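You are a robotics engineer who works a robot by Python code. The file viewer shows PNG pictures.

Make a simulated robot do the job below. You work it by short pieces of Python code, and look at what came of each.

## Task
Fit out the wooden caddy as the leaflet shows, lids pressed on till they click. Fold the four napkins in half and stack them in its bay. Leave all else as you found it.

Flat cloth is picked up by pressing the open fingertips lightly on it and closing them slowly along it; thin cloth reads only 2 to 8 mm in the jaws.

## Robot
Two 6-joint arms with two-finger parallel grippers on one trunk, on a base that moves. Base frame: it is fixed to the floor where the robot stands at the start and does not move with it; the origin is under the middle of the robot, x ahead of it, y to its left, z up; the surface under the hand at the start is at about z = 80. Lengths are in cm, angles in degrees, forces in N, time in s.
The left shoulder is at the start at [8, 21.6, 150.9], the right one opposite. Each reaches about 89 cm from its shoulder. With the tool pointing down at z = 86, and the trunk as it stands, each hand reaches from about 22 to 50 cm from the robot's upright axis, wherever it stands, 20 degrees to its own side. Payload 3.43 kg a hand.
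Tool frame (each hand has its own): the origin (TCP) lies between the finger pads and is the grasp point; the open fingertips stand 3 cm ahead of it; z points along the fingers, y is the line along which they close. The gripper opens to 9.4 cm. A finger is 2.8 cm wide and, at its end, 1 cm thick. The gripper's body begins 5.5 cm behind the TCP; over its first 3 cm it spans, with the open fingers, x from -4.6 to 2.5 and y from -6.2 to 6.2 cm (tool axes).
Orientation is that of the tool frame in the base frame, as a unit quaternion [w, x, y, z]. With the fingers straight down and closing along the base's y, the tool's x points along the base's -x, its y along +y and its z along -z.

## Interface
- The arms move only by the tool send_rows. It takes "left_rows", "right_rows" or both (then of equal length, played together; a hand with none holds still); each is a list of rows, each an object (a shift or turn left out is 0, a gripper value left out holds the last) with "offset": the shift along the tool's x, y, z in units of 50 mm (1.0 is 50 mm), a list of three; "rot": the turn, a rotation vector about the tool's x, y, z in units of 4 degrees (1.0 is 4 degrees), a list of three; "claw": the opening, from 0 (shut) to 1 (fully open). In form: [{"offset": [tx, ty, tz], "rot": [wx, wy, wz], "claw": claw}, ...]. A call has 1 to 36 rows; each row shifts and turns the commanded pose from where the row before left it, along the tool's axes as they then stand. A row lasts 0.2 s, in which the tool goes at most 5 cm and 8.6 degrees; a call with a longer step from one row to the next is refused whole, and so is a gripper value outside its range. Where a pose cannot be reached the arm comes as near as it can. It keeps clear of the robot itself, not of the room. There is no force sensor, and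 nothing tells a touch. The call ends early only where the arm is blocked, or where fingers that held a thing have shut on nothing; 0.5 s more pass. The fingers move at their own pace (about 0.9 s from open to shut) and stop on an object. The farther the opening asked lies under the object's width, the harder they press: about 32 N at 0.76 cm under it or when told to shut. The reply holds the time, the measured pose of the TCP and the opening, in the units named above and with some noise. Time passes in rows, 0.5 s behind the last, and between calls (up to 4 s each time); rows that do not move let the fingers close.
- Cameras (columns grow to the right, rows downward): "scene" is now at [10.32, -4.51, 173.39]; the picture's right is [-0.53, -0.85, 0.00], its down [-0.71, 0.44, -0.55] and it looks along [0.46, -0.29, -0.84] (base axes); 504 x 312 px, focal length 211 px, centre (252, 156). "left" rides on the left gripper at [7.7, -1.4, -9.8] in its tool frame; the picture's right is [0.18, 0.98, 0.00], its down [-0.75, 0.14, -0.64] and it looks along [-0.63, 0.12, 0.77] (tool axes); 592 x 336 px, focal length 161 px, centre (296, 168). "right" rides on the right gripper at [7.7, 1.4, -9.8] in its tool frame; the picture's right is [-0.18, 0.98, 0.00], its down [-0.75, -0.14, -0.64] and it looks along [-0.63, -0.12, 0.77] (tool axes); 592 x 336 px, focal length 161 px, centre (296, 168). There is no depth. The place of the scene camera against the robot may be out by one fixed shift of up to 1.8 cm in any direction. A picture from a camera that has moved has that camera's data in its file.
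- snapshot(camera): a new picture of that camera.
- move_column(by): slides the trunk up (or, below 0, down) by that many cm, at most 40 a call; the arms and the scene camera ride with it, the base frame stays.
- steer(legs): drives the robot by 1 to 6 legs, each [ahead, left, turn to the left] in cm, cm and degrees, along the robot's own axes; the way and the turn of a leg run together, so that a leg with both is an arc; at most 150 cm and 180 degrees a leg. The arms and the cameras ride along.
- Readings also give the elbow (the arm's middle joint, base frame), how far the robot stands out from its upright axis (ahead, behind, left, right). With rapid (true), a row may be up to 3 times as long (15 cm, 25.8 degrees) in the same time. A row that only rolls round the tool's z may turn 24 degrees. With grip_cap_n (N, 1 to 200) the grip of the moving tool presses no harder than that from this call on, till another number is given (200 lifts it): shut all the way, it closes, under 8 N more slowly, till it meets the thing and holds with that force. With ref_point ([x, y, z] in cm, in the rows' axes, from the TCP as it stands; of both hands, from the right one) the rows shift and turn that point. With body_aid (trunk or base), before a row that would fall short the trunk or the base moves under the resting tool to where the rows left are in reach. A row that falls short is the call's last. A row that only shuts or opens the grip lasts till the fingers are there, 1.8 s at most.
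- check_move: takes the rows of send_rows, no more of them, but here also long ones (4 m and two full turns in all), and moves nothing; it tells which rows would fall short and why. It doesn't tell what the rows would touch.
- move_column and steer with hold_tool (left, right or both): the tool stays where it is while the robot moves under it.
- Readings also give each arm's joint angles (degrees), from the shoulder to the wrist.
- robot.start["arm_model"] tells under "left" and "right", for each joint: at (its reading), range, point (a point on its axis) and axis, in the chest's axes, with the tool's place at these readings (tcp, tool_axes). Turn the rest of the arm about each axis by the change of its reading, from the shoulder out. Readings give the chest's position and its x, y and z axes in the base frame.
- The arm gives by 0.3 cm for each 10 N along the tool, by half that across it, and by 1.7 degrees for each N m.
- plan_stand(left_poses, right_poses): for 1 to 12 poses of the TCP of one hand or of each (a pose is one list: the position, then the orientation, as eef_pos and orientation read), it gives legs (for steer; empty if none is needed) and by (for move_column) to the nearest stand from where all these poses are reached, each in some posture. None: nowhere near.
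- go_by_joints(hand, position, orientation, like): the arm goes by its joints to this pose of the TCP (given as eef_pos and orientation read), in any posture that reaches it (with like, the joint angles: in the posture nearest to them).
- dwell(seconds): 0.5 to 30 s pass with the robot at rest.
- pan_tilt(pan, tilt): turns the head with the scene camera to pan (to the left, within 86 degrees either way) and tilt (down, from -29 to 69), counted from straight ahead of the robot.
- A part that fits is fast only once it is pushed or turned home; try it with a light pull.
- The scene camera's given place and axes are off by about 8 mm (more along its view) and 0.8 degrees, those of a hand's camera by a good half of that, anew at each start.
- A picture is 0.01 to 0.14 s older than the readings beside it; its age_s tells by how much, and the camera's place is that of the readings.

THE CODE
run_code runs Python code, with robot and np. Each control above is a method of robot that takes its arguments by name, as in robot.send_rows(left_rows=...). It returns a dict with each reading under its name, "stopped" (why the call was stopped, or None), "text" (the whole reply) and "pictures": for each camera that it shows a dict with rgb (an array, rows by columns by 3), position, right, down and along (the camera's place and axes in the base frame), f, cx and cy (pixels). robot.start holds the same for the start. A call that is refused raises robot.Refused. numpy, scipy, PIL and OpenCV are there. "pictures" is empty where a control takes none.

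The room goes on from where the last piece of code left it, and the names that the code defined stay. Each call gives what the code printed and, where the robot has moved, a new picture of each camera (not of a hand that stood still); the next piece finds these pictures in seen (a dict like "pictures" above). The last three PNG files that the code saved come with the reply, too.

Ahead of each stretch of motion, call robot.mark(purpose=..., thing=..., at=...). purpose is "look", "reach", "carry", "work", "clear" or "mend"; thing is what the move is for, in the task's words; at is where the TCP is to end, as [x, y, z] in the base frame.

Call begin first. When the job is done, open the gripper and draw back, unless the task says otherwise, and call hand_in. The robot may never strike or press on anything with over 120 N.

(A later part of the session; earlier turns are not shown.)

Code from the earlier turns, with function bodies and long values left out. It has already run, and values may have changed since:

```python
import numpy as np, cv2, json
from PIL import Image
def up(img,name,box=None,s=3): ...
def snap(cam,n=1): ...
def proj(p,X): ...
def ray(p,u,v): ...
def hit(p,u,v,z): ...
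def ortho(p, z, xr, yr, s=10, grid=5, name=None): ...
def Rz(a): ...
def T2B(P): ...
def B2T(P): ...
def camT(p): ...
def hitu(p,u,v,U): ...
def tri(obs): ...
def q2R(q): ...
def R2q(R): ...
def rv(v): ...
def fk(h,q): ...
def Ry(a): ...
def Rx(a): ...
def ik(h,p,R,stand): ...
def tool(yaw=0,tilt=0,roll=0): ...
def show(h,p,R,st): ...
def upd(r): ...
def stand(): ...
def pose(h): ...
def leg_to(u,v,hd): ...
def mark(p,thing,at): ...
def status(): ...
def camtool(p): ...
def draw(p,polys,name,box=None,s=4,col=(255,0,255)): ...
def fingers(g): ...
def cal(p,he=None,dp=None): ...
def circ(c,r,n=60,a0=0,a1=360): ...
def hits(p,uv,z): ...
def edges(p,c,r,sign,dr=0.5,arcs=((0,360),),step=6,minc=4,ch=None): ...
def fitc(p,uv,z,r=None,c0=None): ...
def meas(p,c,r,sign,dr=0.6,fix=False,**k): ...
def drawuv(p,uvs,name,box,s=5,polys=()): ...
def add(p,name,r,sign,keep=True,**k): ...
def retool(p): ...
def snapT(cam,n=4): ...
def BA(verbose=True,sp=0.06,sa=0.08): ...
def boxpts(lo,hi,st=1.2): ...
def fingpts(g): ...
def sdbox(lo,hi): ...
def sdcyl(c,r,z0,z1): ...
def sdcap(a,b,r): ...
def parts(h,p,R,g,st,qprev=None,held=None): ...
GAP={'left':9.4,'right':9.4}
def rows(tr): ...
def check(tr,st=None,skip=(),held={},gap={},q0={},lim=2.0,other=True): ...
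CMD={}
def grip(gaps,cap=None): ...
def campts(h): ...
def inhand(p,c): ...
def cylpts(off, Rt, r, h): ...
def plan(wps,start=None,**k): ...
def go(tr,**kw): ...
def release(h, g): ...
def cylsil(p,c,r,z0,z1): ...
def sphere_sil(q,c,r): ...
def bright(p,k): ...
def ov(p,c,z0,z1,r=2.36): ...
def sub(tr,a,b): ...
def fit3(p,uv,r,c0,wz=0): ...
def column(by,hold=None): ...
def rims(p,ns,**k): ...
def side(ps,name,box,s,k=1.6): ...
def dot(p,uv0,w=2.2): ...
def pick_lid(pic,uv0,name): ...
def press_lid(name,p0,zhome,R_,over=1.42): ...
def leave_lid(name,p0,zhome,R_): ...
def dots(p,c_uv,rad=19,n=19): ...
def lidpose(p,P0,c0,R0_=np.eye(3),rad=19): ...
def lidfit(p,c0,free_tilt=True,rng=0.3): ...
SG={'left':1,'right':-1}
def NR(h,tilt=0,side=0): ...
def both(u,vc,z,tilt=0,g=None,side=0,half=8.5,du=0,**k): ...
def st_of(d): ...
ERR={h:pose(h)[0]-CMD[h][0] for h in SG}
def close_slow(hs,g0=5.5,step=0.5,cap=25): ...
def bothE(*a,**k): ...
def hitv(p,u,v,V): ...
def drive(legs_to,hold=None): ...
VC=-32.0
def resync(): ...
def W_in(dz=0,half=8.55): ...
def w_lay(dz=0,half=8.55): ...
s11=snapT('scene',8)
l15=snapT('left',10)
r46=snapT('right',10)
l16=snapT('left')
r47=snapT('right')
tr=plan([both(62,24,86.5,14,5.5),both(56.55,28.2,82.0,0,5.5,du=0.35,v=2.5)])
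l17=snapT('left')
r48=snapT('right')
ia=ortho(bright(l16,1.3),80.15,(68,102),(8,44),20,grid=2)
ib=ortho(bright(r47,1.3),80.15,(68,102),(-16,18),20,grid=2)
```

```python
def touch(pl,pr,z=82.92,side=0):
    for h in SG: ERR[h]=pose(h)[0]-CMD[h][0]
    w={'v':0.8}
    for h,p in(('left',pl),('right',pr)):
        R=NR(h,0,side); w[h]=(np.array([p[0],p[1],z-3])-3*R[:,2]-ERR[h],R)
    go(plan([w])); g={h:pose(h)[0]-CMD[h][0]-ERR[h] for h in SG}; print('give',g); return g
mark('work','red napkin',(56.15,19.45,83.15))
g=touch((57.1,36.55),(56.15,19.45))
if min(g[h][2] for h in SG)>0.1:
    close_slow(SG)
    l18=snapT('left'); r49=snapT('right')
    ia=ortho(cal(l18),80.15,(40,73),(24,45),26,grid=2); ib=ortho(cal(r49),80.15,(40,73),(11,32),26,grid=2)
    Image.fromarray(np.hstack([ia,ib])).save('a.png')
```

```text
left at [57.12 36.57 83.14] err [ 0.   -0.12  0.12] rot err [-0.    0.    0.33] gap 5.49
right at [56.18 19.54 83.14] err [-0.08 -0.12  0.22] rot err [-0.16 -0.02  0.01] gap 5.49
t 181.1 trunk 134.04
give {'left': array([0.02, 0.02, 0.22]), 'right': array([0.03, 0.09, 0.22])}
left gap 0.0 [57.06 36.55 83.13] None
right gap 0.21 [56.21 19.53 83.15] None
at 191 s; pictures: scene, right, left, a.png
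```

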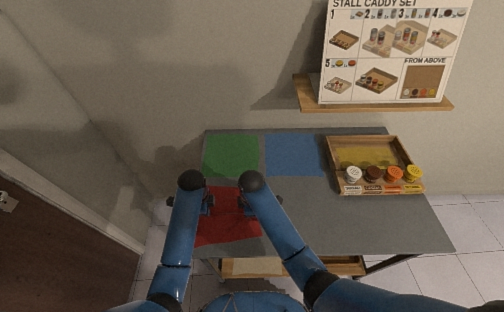

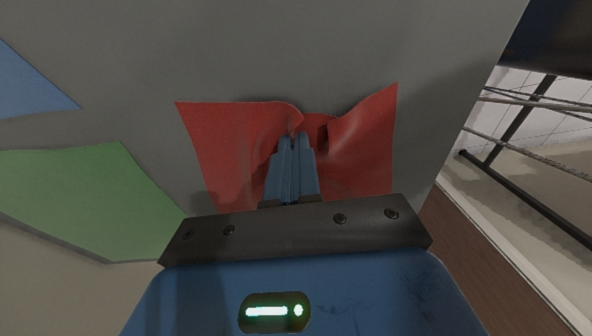

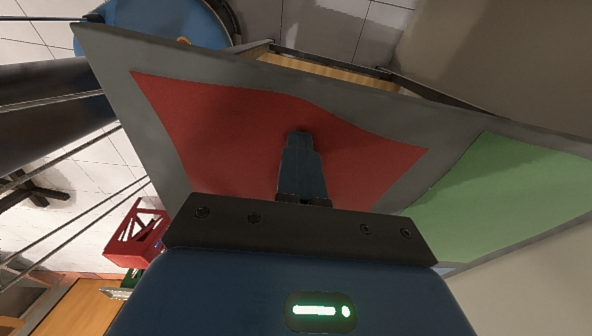

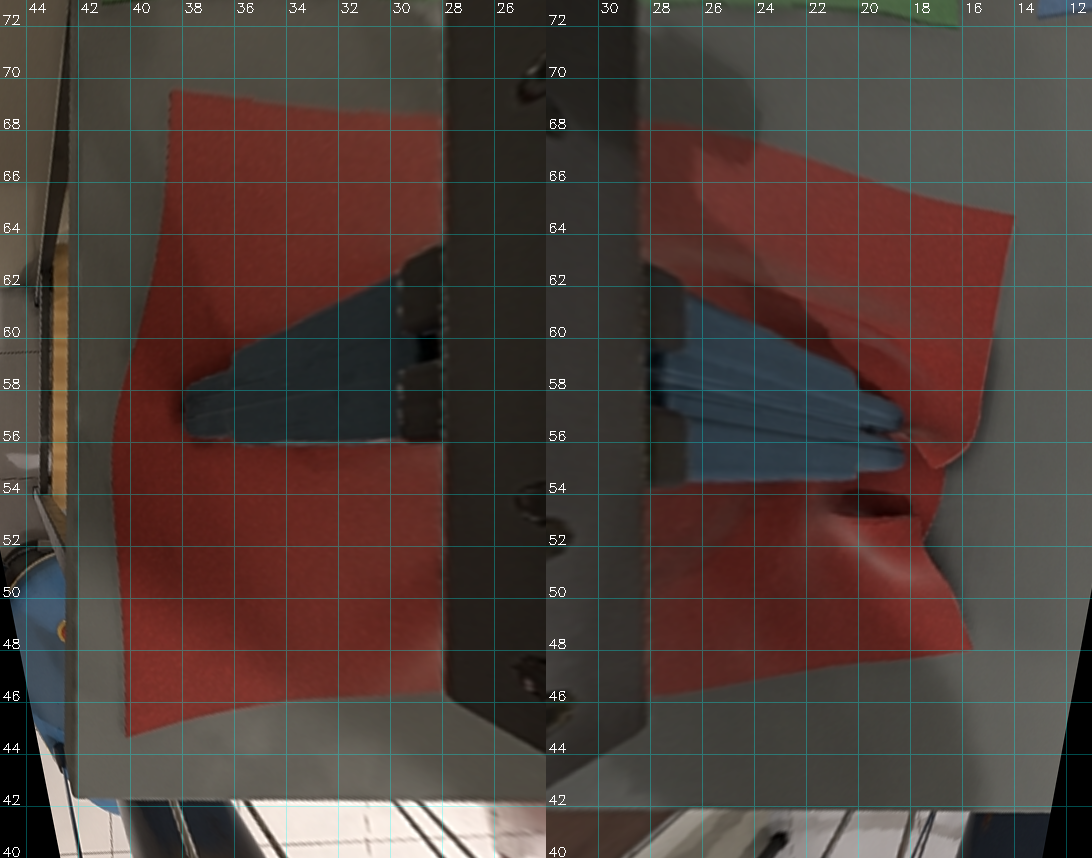

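```python
mark('mend','red napkin',(57.1,36.4,83.15))
GAP['left']=0.6
tr=plan([{'left':(CMD['left'][0]+[0,0,1.4],NR('left'),0.6),'right':(CMD['right'][0]+[0,0,0.8],NR('right')),'v':1},{'left':(CMD['left'][0]+[0,0,1.6],NR('left'),6.0),'right':(CMD['right'][0]+[0,0,2.7],NR('right')),'n':4}],T=1)
go(tr)
l19=snapT('left'); r50=snapT('right')
ia=ortho(bright(l19,1.5),80.15,(40,73),(24,45),26,grid=2); ib=ortho(bright(r50,1.5),80.15,(40,73),(11,32),26,grid=2)
Image.fromarray(np.hstack([ia,ib])).save('a.png')
draw(bright(snapT('scene',6),1.7),[],'b.png',(170,165,280,260),10)
```

```text
left at [57.17 36.57 84.55] err [ 0.05 -0.12 -0.07] rot err [ 0.02 -0.16  0.17] gap 5.98
right at [56.24 19.46 85.63] err [-0.02 -0.2   0.01] rot err [ 0.09 -0.07  0.42] gap 0.17
t 192.6 trunk 134.02
at 193 s; pictures: scene, right, left, a.png, b.png
```

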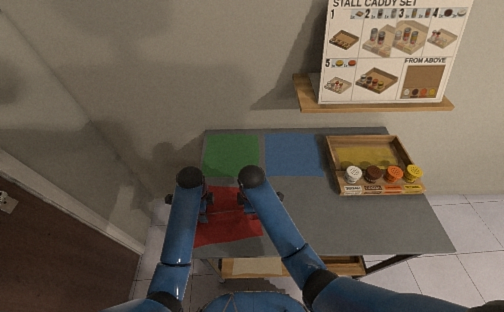

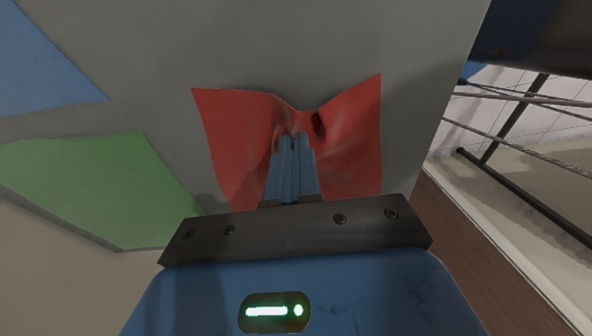

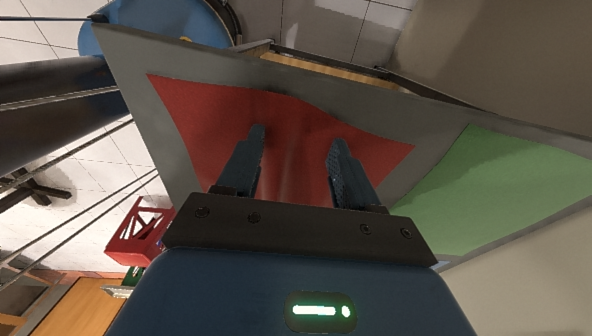

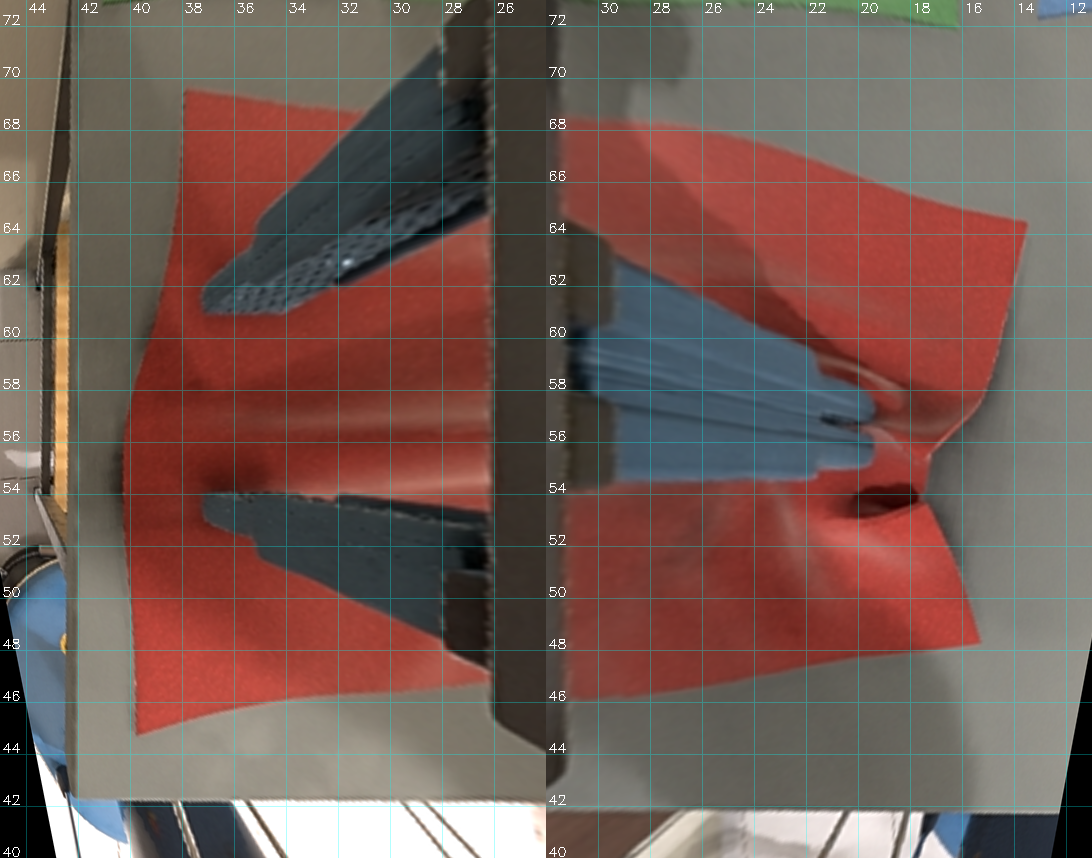

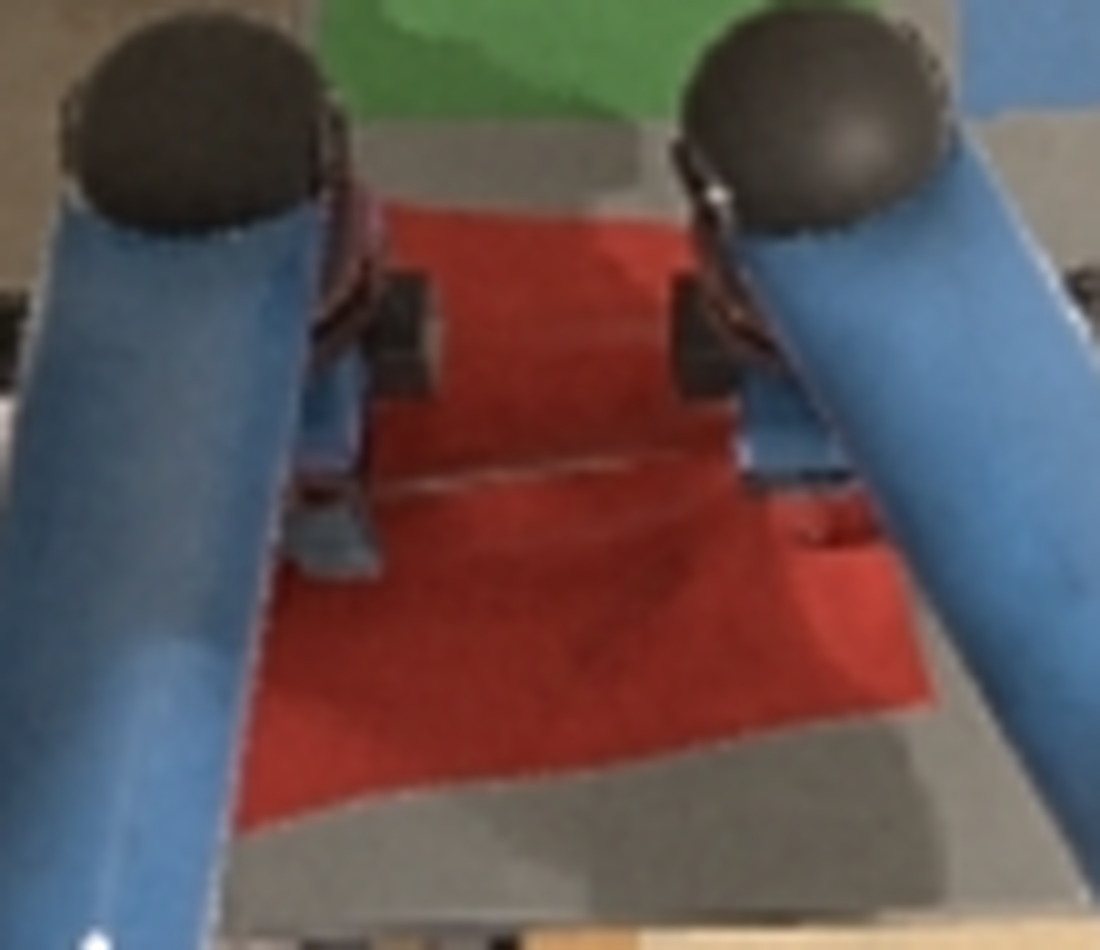

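```python
e=pose('left')[0]-CMD['left'][0]
go(plan([{'left':(np.array([57.15,36.1,82.97])-e,NR('left')),'v':0.8}]))
print(pose('left')[0]-CMD['left'][0]-e)
close_slow(['left'],6.0,0.45)
l20=snapT('left'); r51=snapT('right')
ia=ortho(bright(l20,1.5),80.15,(40,73),(24,45),26,grid=2); ib=ortho(bright(r51,1.5),80.15,(40,73),(11,32),26,grid=2)
Image.fromarray(np.hstack([ia,ib])).save('a.png')
```

```text
left at [57.11 36.11 83.14] err [ 0.01 -0.1   0.1 ] rot err [ 0.12 -0.23  0.17] gap 5.98
t 193.9 trunk 134.03
[-0.04  0.01  0.17]
left gap 0.17 [57.04 36.03 83.14] None
at 198 s; pictures: scene, left, a.png
```

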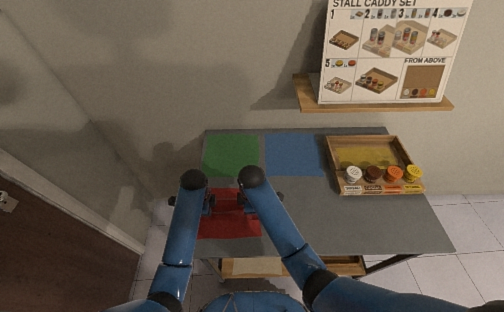

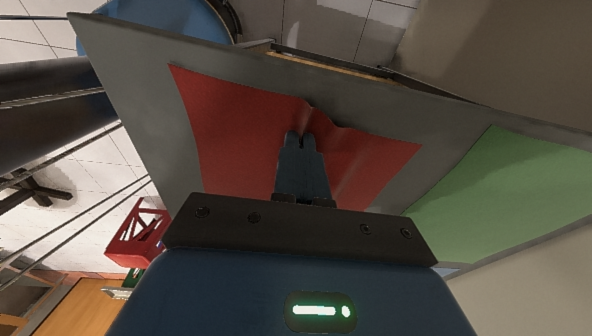

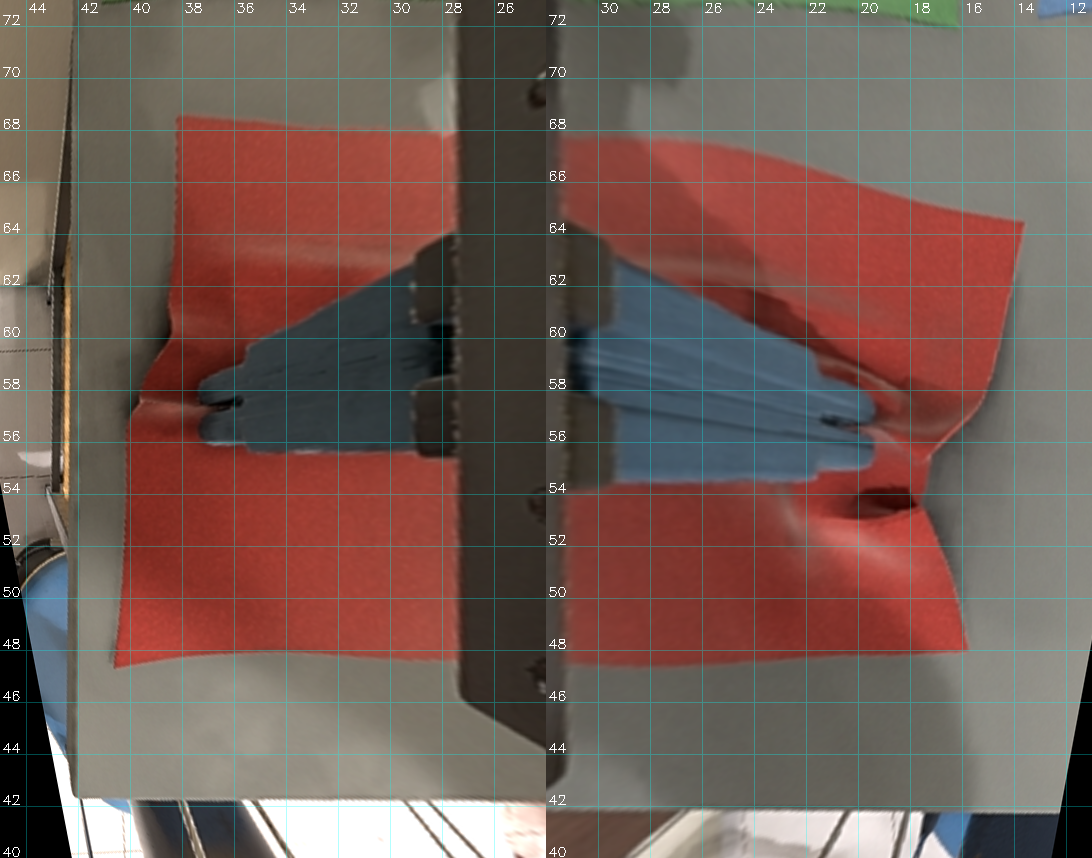

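```python
for h in SG: ERR[h]=np.array([0,-0.15,-0.03])
HF=8.35
wl=[bothE(56.7,27.8,85,5,half=HF,du=0.4,v=1.5),bothE(57,27.8,91,25,half=HF,du=0.25,v=1.8),bothE(59,27.8,96,45,half=HF,v=2)]
tr=plan(wl); check(tr,gap={'left':0.3,'right':0.3},skip=('table',))
mark('work','red napkin',wl[-1]['right'][0])
go(tr)
l21=snapT('left'); r52=snapT('right'); s12=snapT('scene',6)
side([l21,r52],'a.png',(210,50,390,210),3.8,1.9)
draw(bright(s12,1.7),[],'b.png',(170,150,280,235),11)
```

```text
left rows 12 min margin 5 at 4 [  -8.    2.    0.  113.   -1. -110.  -82.] max d 48.0 max jump 6 end q [-12. -15.   0. 139.  -9. -80. -79.]
right rows 12 min margin 6 at 4 [ -32.   10.    0.  103.   -3. -109.  -59.] max d 50.6 max jump 5 end q [-44.  -1.   0. 126. -29. -89. -55.]
  arms apart 7.4 (0, 'body', 'body')
  close: []
left at [56.9  36.15 98.1 ] err [ 0.02 -0.15 -0.05] rot err [-0.02  0.12  0.01] gap 0.17
right at [56.89 19.44 98.22] err [ 0.01 -0.16  0.07] rot err [-0.03  0.33  0.38] gap 0.17
t 200.6 trunk 134.02
at 202 s; pictures: scene, right, left, a.png, b.png
```

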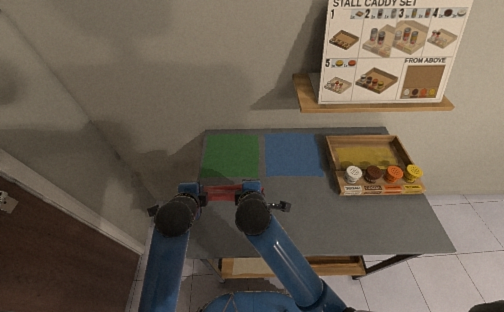

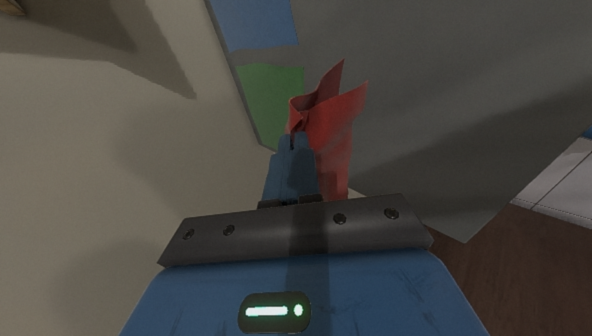

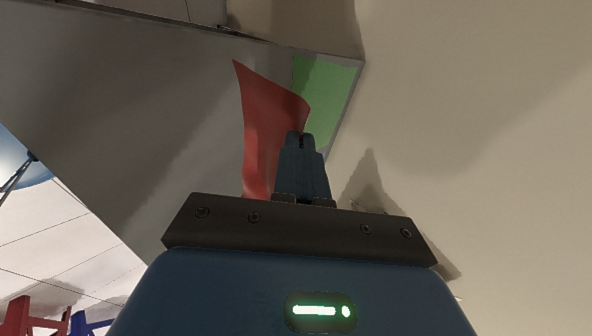

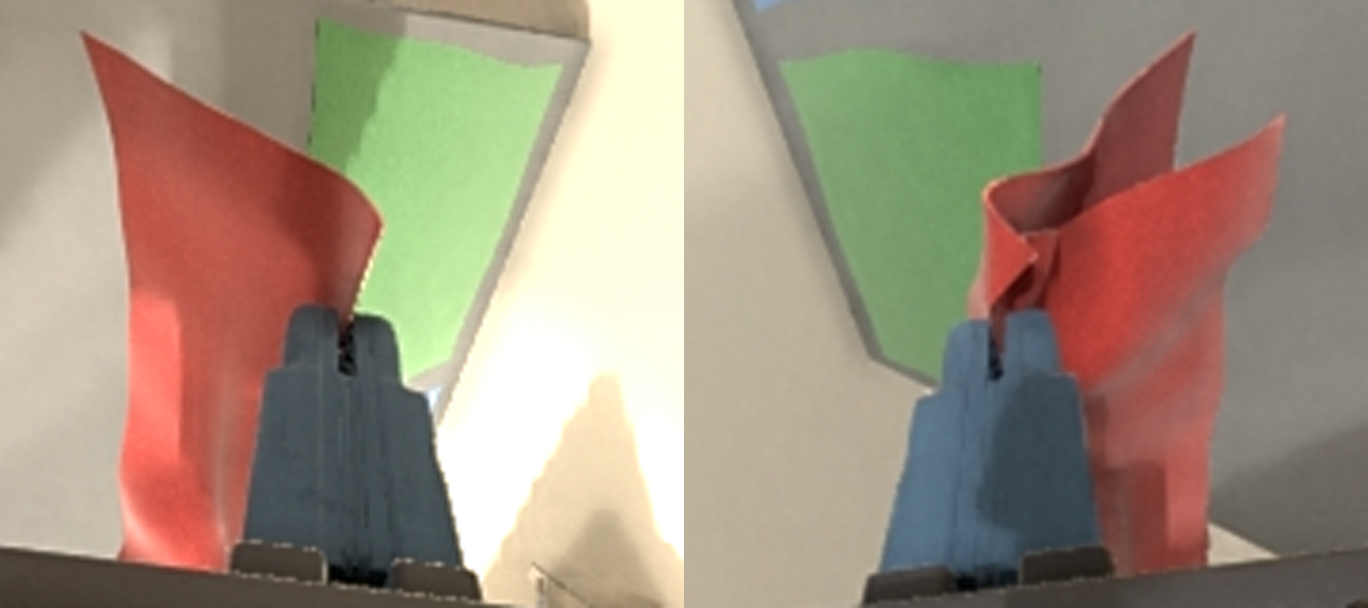

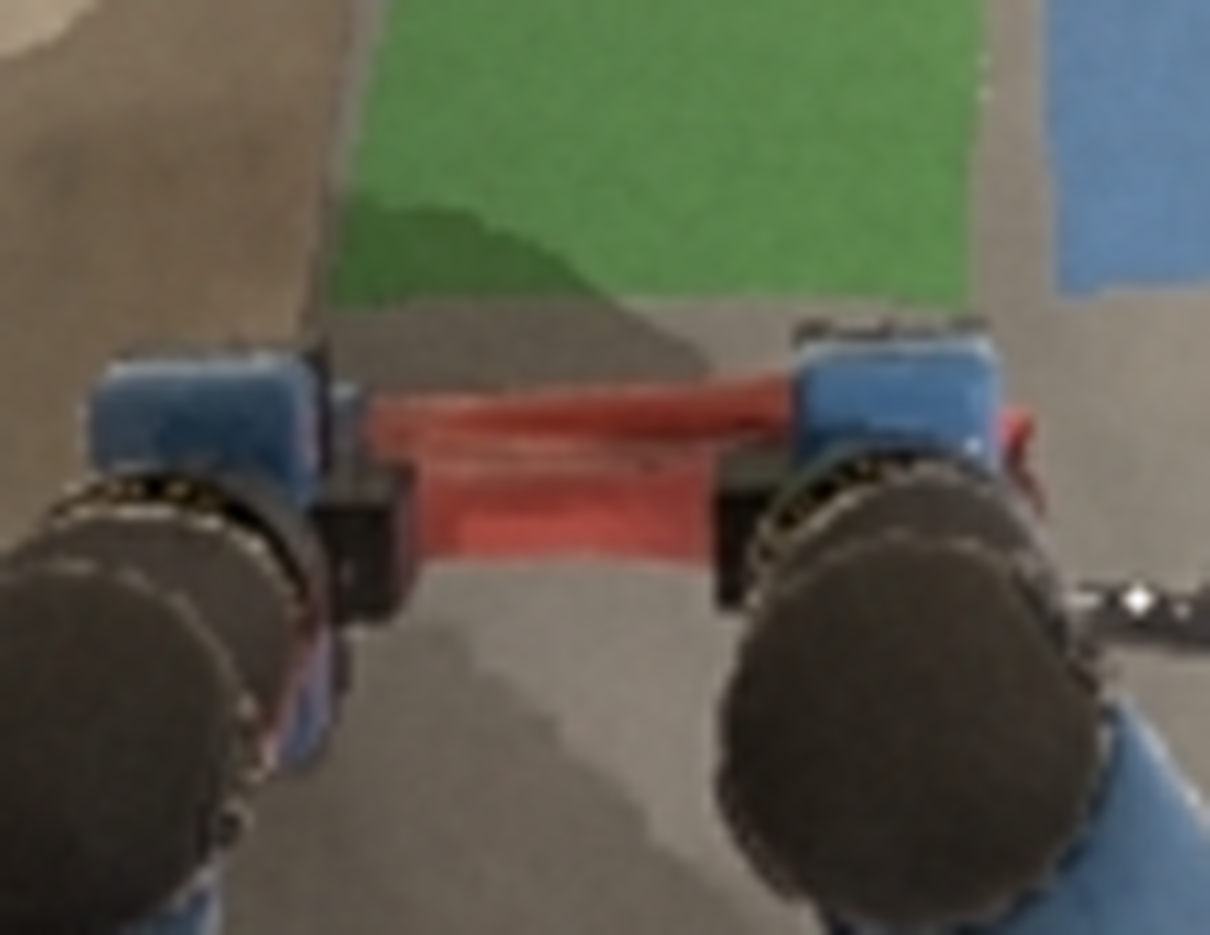

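```python
status()
r52=snapT('right',10); l21=snapT('left',6)
draw(bright(r52,2.2),[],'a.png',(275,50,385,170),10)
def at_len(p,uv,P,L):
    q=cal(p); d=ray(q,*uv); o=q['position']; b=d@(o-P); c=(o-P)@(o-P)-L*L; t=-b+np.sqrt(max(b*b-c,0)); return o+t*d
for nm,p,uv,P in(('R far',r52,(344.5,58.4),[59,16,96]),('R near',r52,(367.9,80.3),[59,16,96]),('L',l21,(231.3,58.2),[59,40,96])):
    print(nm,[at_len(p,uv,np.array(P),L) for L in(8.5,10,11.5)])
```

```text
t 200.6 stopped None stand [ 12.25  19.89  -0.68 134.02] out [48.0, 40.0, 36.0, 36.0]
  left [56.9  36.15 98.1 ] z [ 0.71 -0.   -0.71] y [0.71 0.   0.71] gap 0.17 [-12.6, -15.2, 0.0, 138.9, -9.5, -79.8, -78.8]
  right [56.89 19.44 98.22] z [ 0.7   0.   -0.71] y [-0.71 -0.01 -0.7 ] gap 0.17 [-43.9, -1.6, 0.0, 126.5, -28.6, -89.0, -56.1]
R far [array([59.01, 14.3 , 87.67]), array([59.96, 14.55, 86.15]), array([60.86, 14.78, 84.72])]
R near [array([56.38, 16.14, 87.91]), array([57.2 , 16.62, 86.18]), array([57.94, 17.07, 84.6 ])]
L [array([57.5 , 41.11, 87.71]), array([58.37, 40.83, 86.05]), array([59.18, 40.57, 84.52])]
at 202 s; pictures: a.png
```

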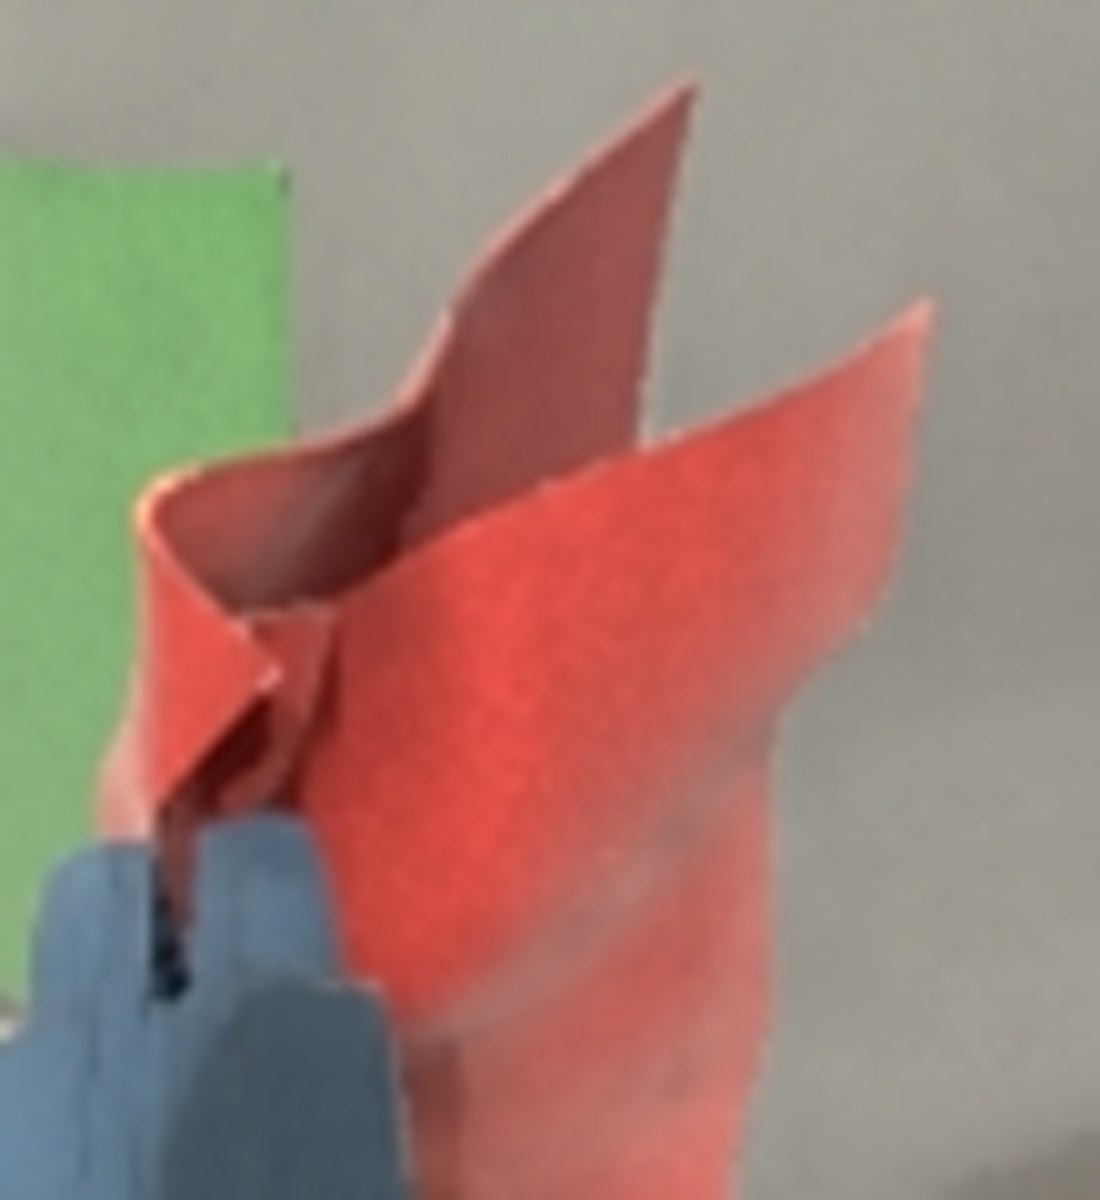

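```python
mark('carry','red napkin',(76,-40.4,86))
drive((12.1,-23,0))
resync()
wi=[bothE(63,-21.5,101,55,half=HF,v=2.8),bothE(73.5,-30.8,100.6,59,half=HF,v=2.8),bothE(81.5,VC,97.4,60,half=HF,v=2.2),bothE(86.8,VC,93.5,56,half=HF,v=1.5)]
trI=plan(wi); check(trI,gap={'left':0.3,'right':0.3},lim=2.5)
qe={h:ik(h,*trI[h][-1][:2],stand())[0][0] for h in SG}
check(plan(w_lay(1.0,HF),start={h:trI[h][-1] for h in SG}),gap={'left':0.3,'right':0.3},lim=1.8,q0=qe)
```

```text
t 205.0 stopped None stand [ 11.89 -23.25  -0.49 134.02] out [48.0, 40.0, 34.0, 37.0]
  left [56.5  -6.88 98.1 ] z [ 0.7   0.   -0.71] y [0.71 0.   0.7 ] gap 0.17 [-12.5, -15.1, 0.0, 139.0, -9.4, -79.9, -78.9]
  right [ 56.49 -23.61  98.18] z [ 0.7   0.   -0.71] y [-0.71 -0.01 -0.7 ] gap 0.17 [-43.9, -1.7, 0.0, 126.4, -28.6, -89.0, -56.0]
{'left': array([ 0.04, -0.19, -0.05]), 'right': array([-0.02, -0.22,  0.03])}
left rows 19 min margin 8 at 0 [-13. -15.   0. 139. -10. -80. -79.] max d 58.9 max jump 5 end q [-24.  28.   0.  74. -26. -52. -58.]
right rows 19 min margin 15 at 4 [-33.  -4.   0. 132. -26. -80. -65.] max d 55.1 max jump 5 end q [ -6.  21.   0.  85.  -6. -50. -83.]
  arms apart 7.5 (8, 'body', 'body')
  close: ['l body-shelf 2.4@16', 'r body-shelf 2.4@16']
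left rows 15 min margin 27 at 15 [-21.  41.   0.  50.  -1. -88. -68.] max d 64.7 max jump 4 end q [-21.  41.   0.  50.  -1. -88. -68.]
right rows 15 min margin 21 at 15 [ -5.  33.   0.  65.  -0. -94. -85.] max d 61.4 max jump 4 end q [ -5.  33.   0.  65.  -0. -94. -85.]
  arms apart 7.5 (8, 'body', 'body')
  close: ['l fore-shelf 1.2@15', 'r fore-shelf 1.2@15', 'l wrist-shelf 1.6@15', 'r wrist-shelf 1.6@15']
at 205 s; pictures: scene, right, left
```

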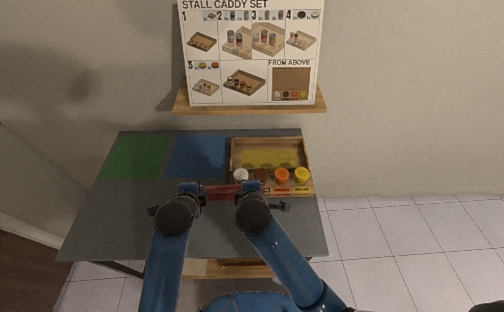

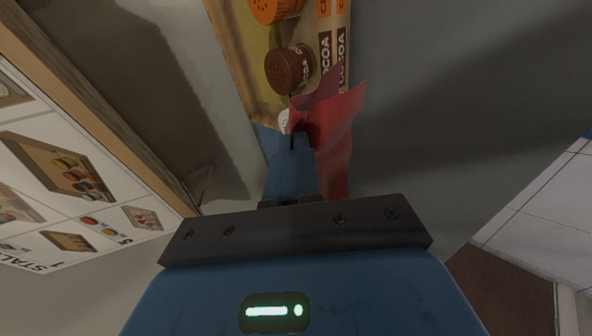

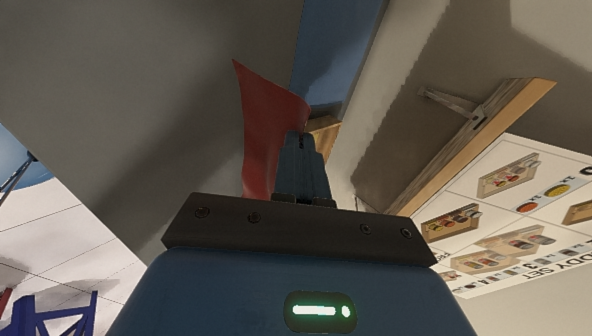

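```python
go(trI)
l22=snapT('left',6); r53=snapT('right',6); s13=snapT('scene',6)
side([l22,r53],'a.png',(170,10,430,210),2.65,1.7)
draw(bright(s13,1.6),[],'b.png',(215,105,335,205),9)
print(hit(cal(r53),341,17,85.2) )
```

```text
left at [ 84.31 -23.87  95.25] err [ 0.   -0.22  0.07] rot err [ 0.08 -0.05 -0.28] gap 0.21
right at [ 84.25 -40.55  95.17] err [-0.07 -0.2  -0.01] rot err [ 0.3  -0.35  0.09] gap 0.21
t 210.1 trunk 134.02
[ 88.95 -48.7   85.2 ]
at 220 s; pictures: scene, right, left, a.png, b.png
```

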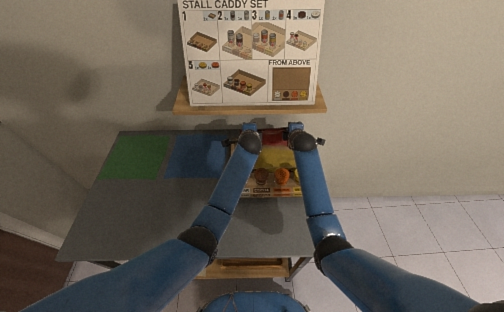

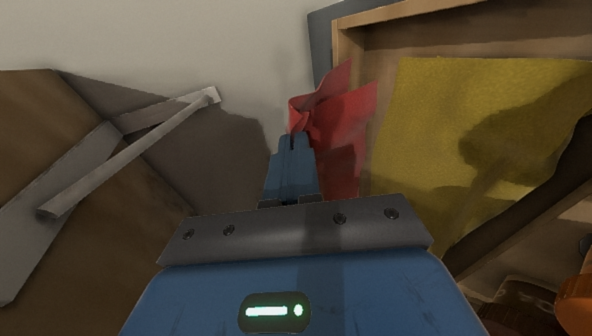

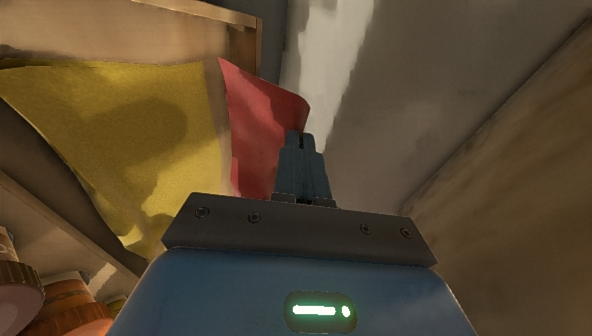

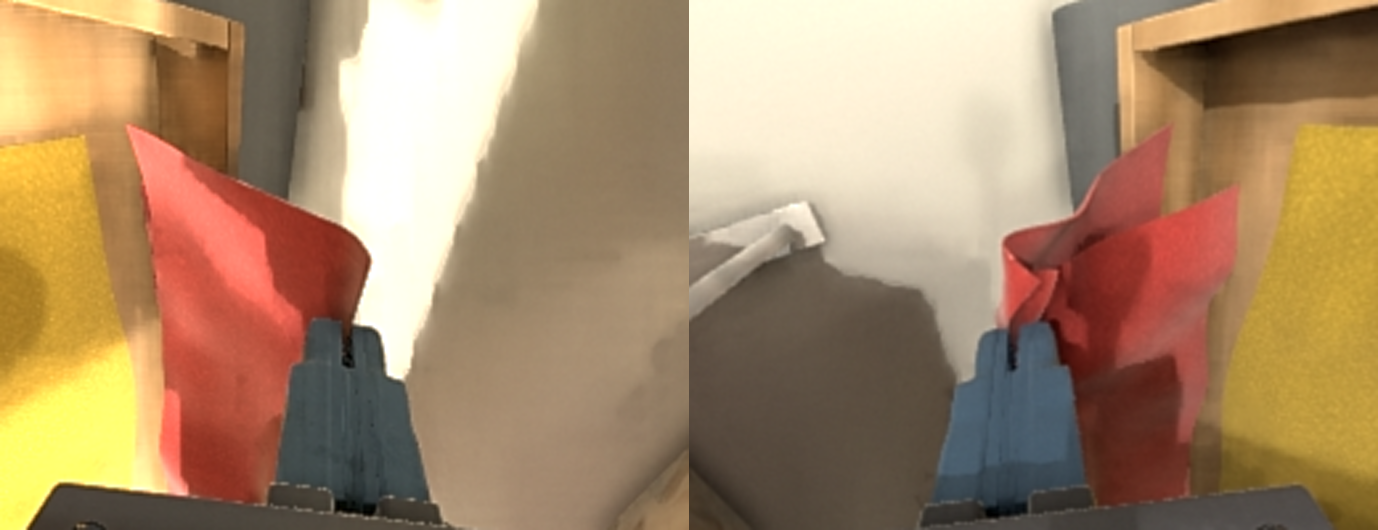

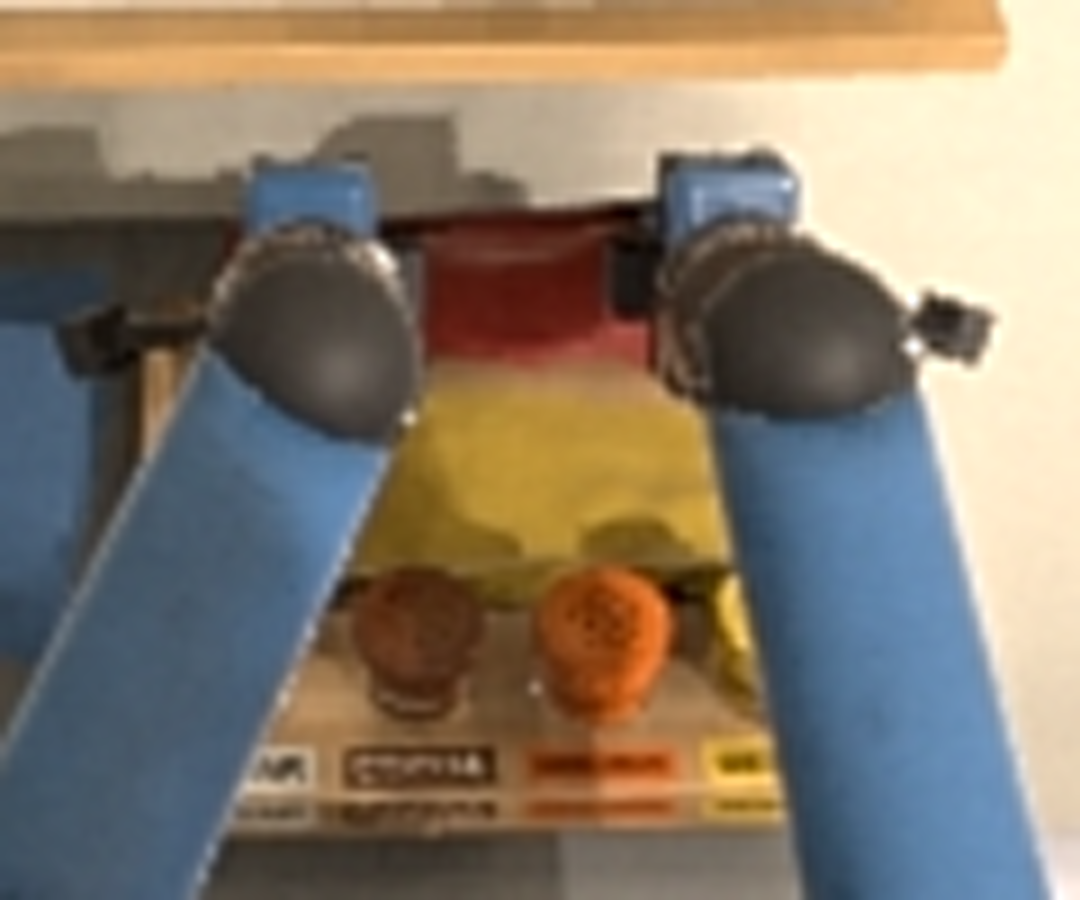

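```python
wl=[bothE(86.5,VC+0.1,91.6,53,half=HF,v=1.0),bothE(84.0,VC+0.1,90.4,45,half=HF,v=1.2),bothE(81.0,VC+0.1,88.1,33,half=HF,v=1.3,w=4.5),bothE(78.2,VC+0.1,85.4,16,half=HF,v=1.3,w=4.5),bothE(76.2,VC+0.1,83.1,6,half=HF,v=1.1,w=4.5)]
trL=plan(wl); check(trL,gap={'left':0.3,'right':0.3},lim=1.6)
go(trL)
l23=snapT('left'); r54=snapT('right')
side([l23,r54],'a.png',(170,60,430,215),2.65,1.7)
ia=ortho(bright(l23,1.4),81.8,(68,93),(-33,-13),30,grid=2); ib=ortho(bright(r54,1.4),81.8,(68,93),(-51,-31),30,grid=2)
Image.fromarray(np.hstack([ia,ib])).save('b.png')
```

```text
left rows 15 min margin 27 at 15 [-21.  39.   0.  54.  -2. -88. -68.] max d 64.0 max jump 4 end q [-21.  39.   0.  54.  -2. -88. -68.]
right rows 15 min margin 22 at 15 [ -6.  32.   0.  67.  -1. -93. -85.] max d 60.9 max jump 5 end q [ -6.  32.   0.  67.  -1. -93. -85.]
  arms apart 7.5 (9, 'body', 'body')
  close: []
left at [ 75.93 -23.78  86.17] err [ 0.04 -0.23  0.09] rot err [ 0.23  0.13 -0.17] gap 0.17
right at [ 75.9  -40.4   86.03] err [ 0.01 -0.15 -0.05] rot err [ 0.39  0.15 -0.09] gap 0.17
t 228.0 trunk 134.02
at 228 s; pictures: scene, right, left, a.png, b.png
```

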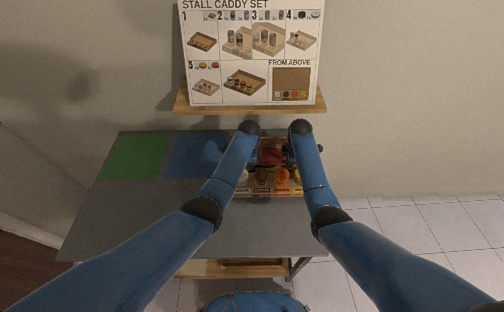

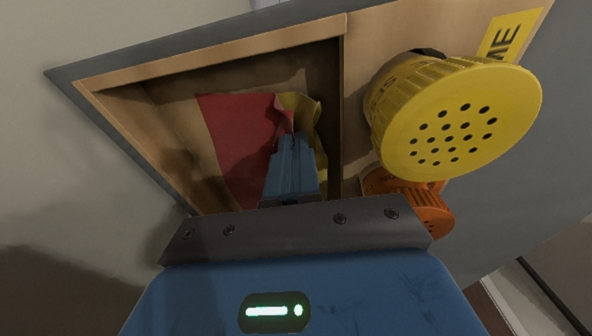

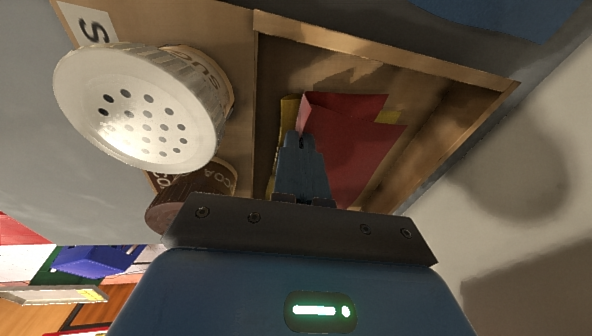

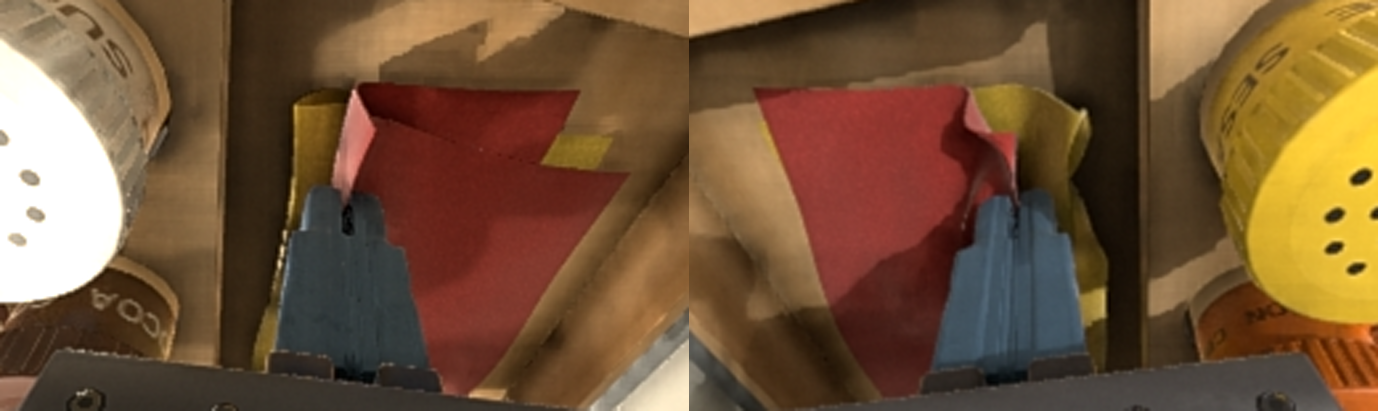

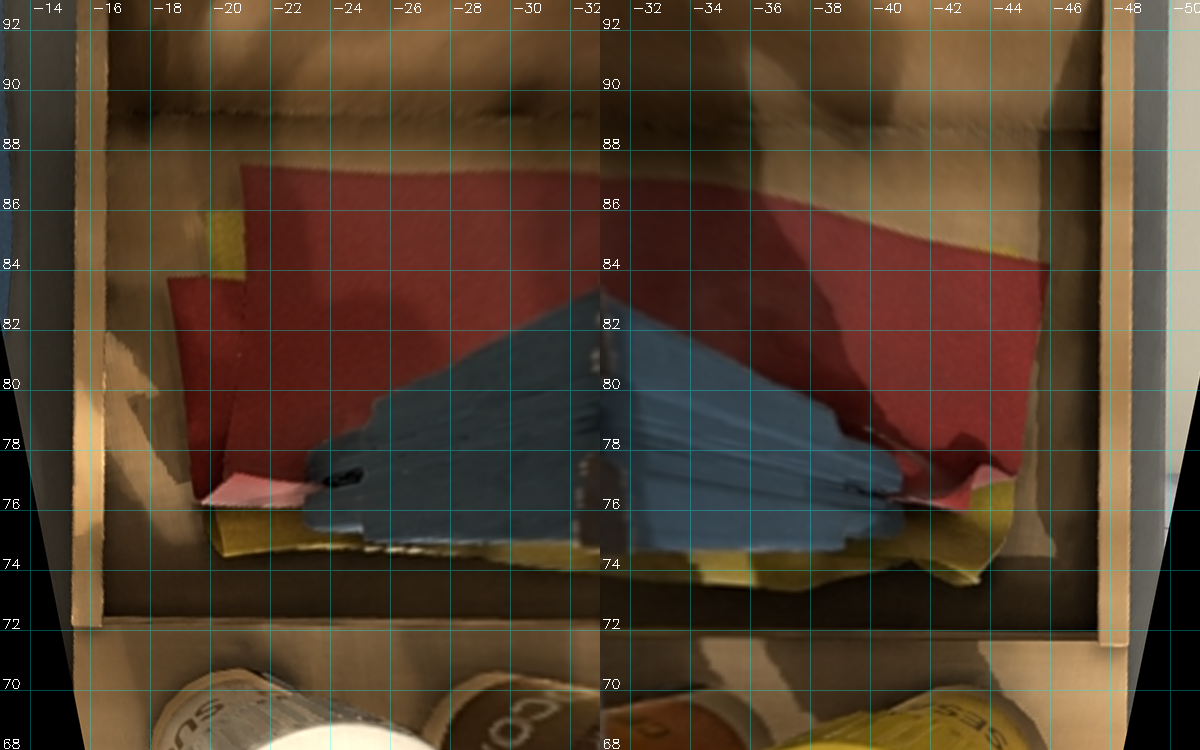

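```python
mark('mend','red napkin',(79.5,-40.3,86))
V2=VC+0.3
wu=[bothE(78.6,V2,86.2,17,half=HF,v=1.8,w=6),bothE(82,V2,90,36,half=HF,v=2,w=6),bothE(85,V2,92.8,50,half=HF,v=1.8,w=6),bothE(87.4,V2,93.6,57,half=HF,v=1.2)]
tr=plan(wu); check(tr,gap={'left':0.3,'right':0.3},lim=2)
go(tr)
l24=snapT('left',6); r55=snapT('right',6)
side([l24,r55],'a.png',(170,10,430,210),2.65,1.7)
```

```text
left rows 11 min margin 27 at 0 [-21.  39.   0.  54.  -2. -88. -68.] max d 64.0 max jump 6 end q [-24.  28.   0.  73. -27. -50. -59.]
right rows 11 min margin 22 at 0 [ -6.  32.   0.  67.  -1. -93. -85.] max d 60.8 max jump 6 end q [ -7.  21.   0.  84.  -7. -49. -82.]
  arms apart 7.5 (10, 'body', 'body')
  close: ['l finger-bayfloor 1.8@0', 'r finger-bayfloor 1.8@0', 'l fore-shelf 1.8@0', 'r fore-shelf 1.8@0', 'l body-cocoa_lid 1.9@0', 'l body-sugar_lid 1.9@0', 'r body-sesame_lid 1.9@0', 'r body-cinn_lid 1.9@0']
left at [ 84.85 -23.58  95.36] err [-0.03 -0.23  0.13] rot err [ 0.09  0.11 -0.25] gap 0.21
right at [ 84.82 -40.25  95.27] err [-0.06 -0.2   0.04] rot err [-0.02  0.06  0.15] gap 0.17
t 230.7 trunk 134.02
at 233 s; pictures: scene, right, left, a.png
```

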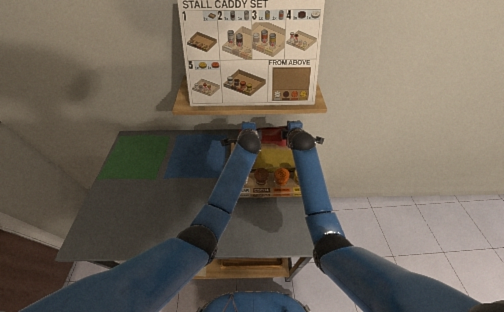

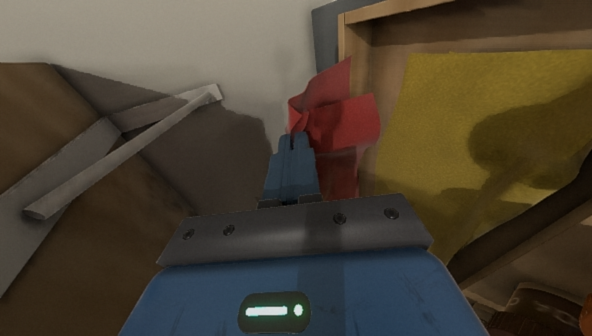

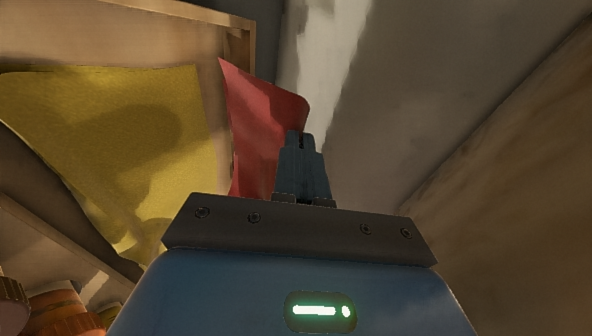

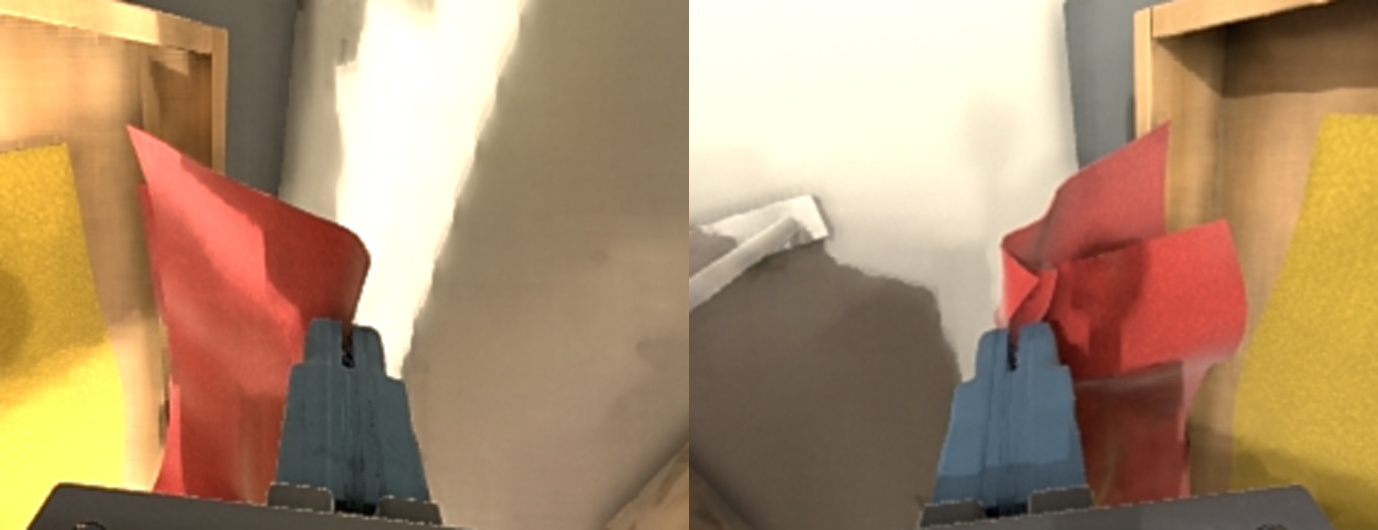

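```python
wl=[bothE(87.2,V2,91.8,54,half=HF,v=1.0),bothE(84.8,V2,90.7,46,half=HF,v=1.1),bothE(82.2,V2,88.4,35,half=HF,v=1.2,w=4.5),bothE(80.2,V2,85.7,22,half=HF,v=1.2,w=4.5),bothE(79.0,V2,83.2,12,half=HF,v=1.1,w=4.5)]
trL=plan(wl); check(trL,gap={'left':0.3,'right':0.3},lim=1.8)
go(trL)
def bay_views(z=81.8,k=1.4):
    l=snapT('left'); r=snapT('right')
    side([l,r],'a.png',(170,50,430,215),2.65,1.7)
    ia=ortho(bright(l,k),z,(68,93),(-33,-13),30,grid=2); ib=ortho(bright(r,k),z,(68,93),(-51,-31),30,grid=2)
    Image.fromarray(np.hstack([ia,ib])).save('b.png'); return l,r
l25,r56=bay_views()
```

```text
left rows 13 min margin 34 at 13 [-21.  40.   0.  52.  -4. -81. -68.] max d 64.4 max jump 5 end q [-21.  40.   0.  52.  -4. -81. -68.]
right rows 13 min margin 29 at 13 [ -6.  33.   0.  65.  -1. -86. -85.] max d 61.4 max jump 5 end q [ -6.  33.   0.  65.  -1. -86. -85.]
  arms apart 7.5 (10, 'body', 'body')
  close: ['l body-cocoa_lid 1.2@13', 'l body-sugar_lid 1.2@13', 'r body-sesame_lid 1.3@13', 'r body-cinn_lid 1.3@13', 'l fore-shelf 1.6@13', 'r fore-shelf 1.6@13', 'l body-cocoa 1.7@13', 'l body-sugar 1.7@13', 'r body-cinn 1.7@13', 'l finger-bayfloor 1.8@13', 'r finger-bayfloor 1.8@13', 'r body-sesame 1.8@13']
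left at [ 78.31 -23.56  86.2 ] err [-0.07 -0.21  0.07] rot err [-0.02  0.01  0.07] gap 0.17
right at [ 78.29 -40.18  86.11] err [-0.09 -0.13 -0.02] rot err [0.12 0.21 0.02] gap 0.17
t 235.7 trunk 134.02
at 236 s; pictures: scene, right, left, a.png, b.png
```

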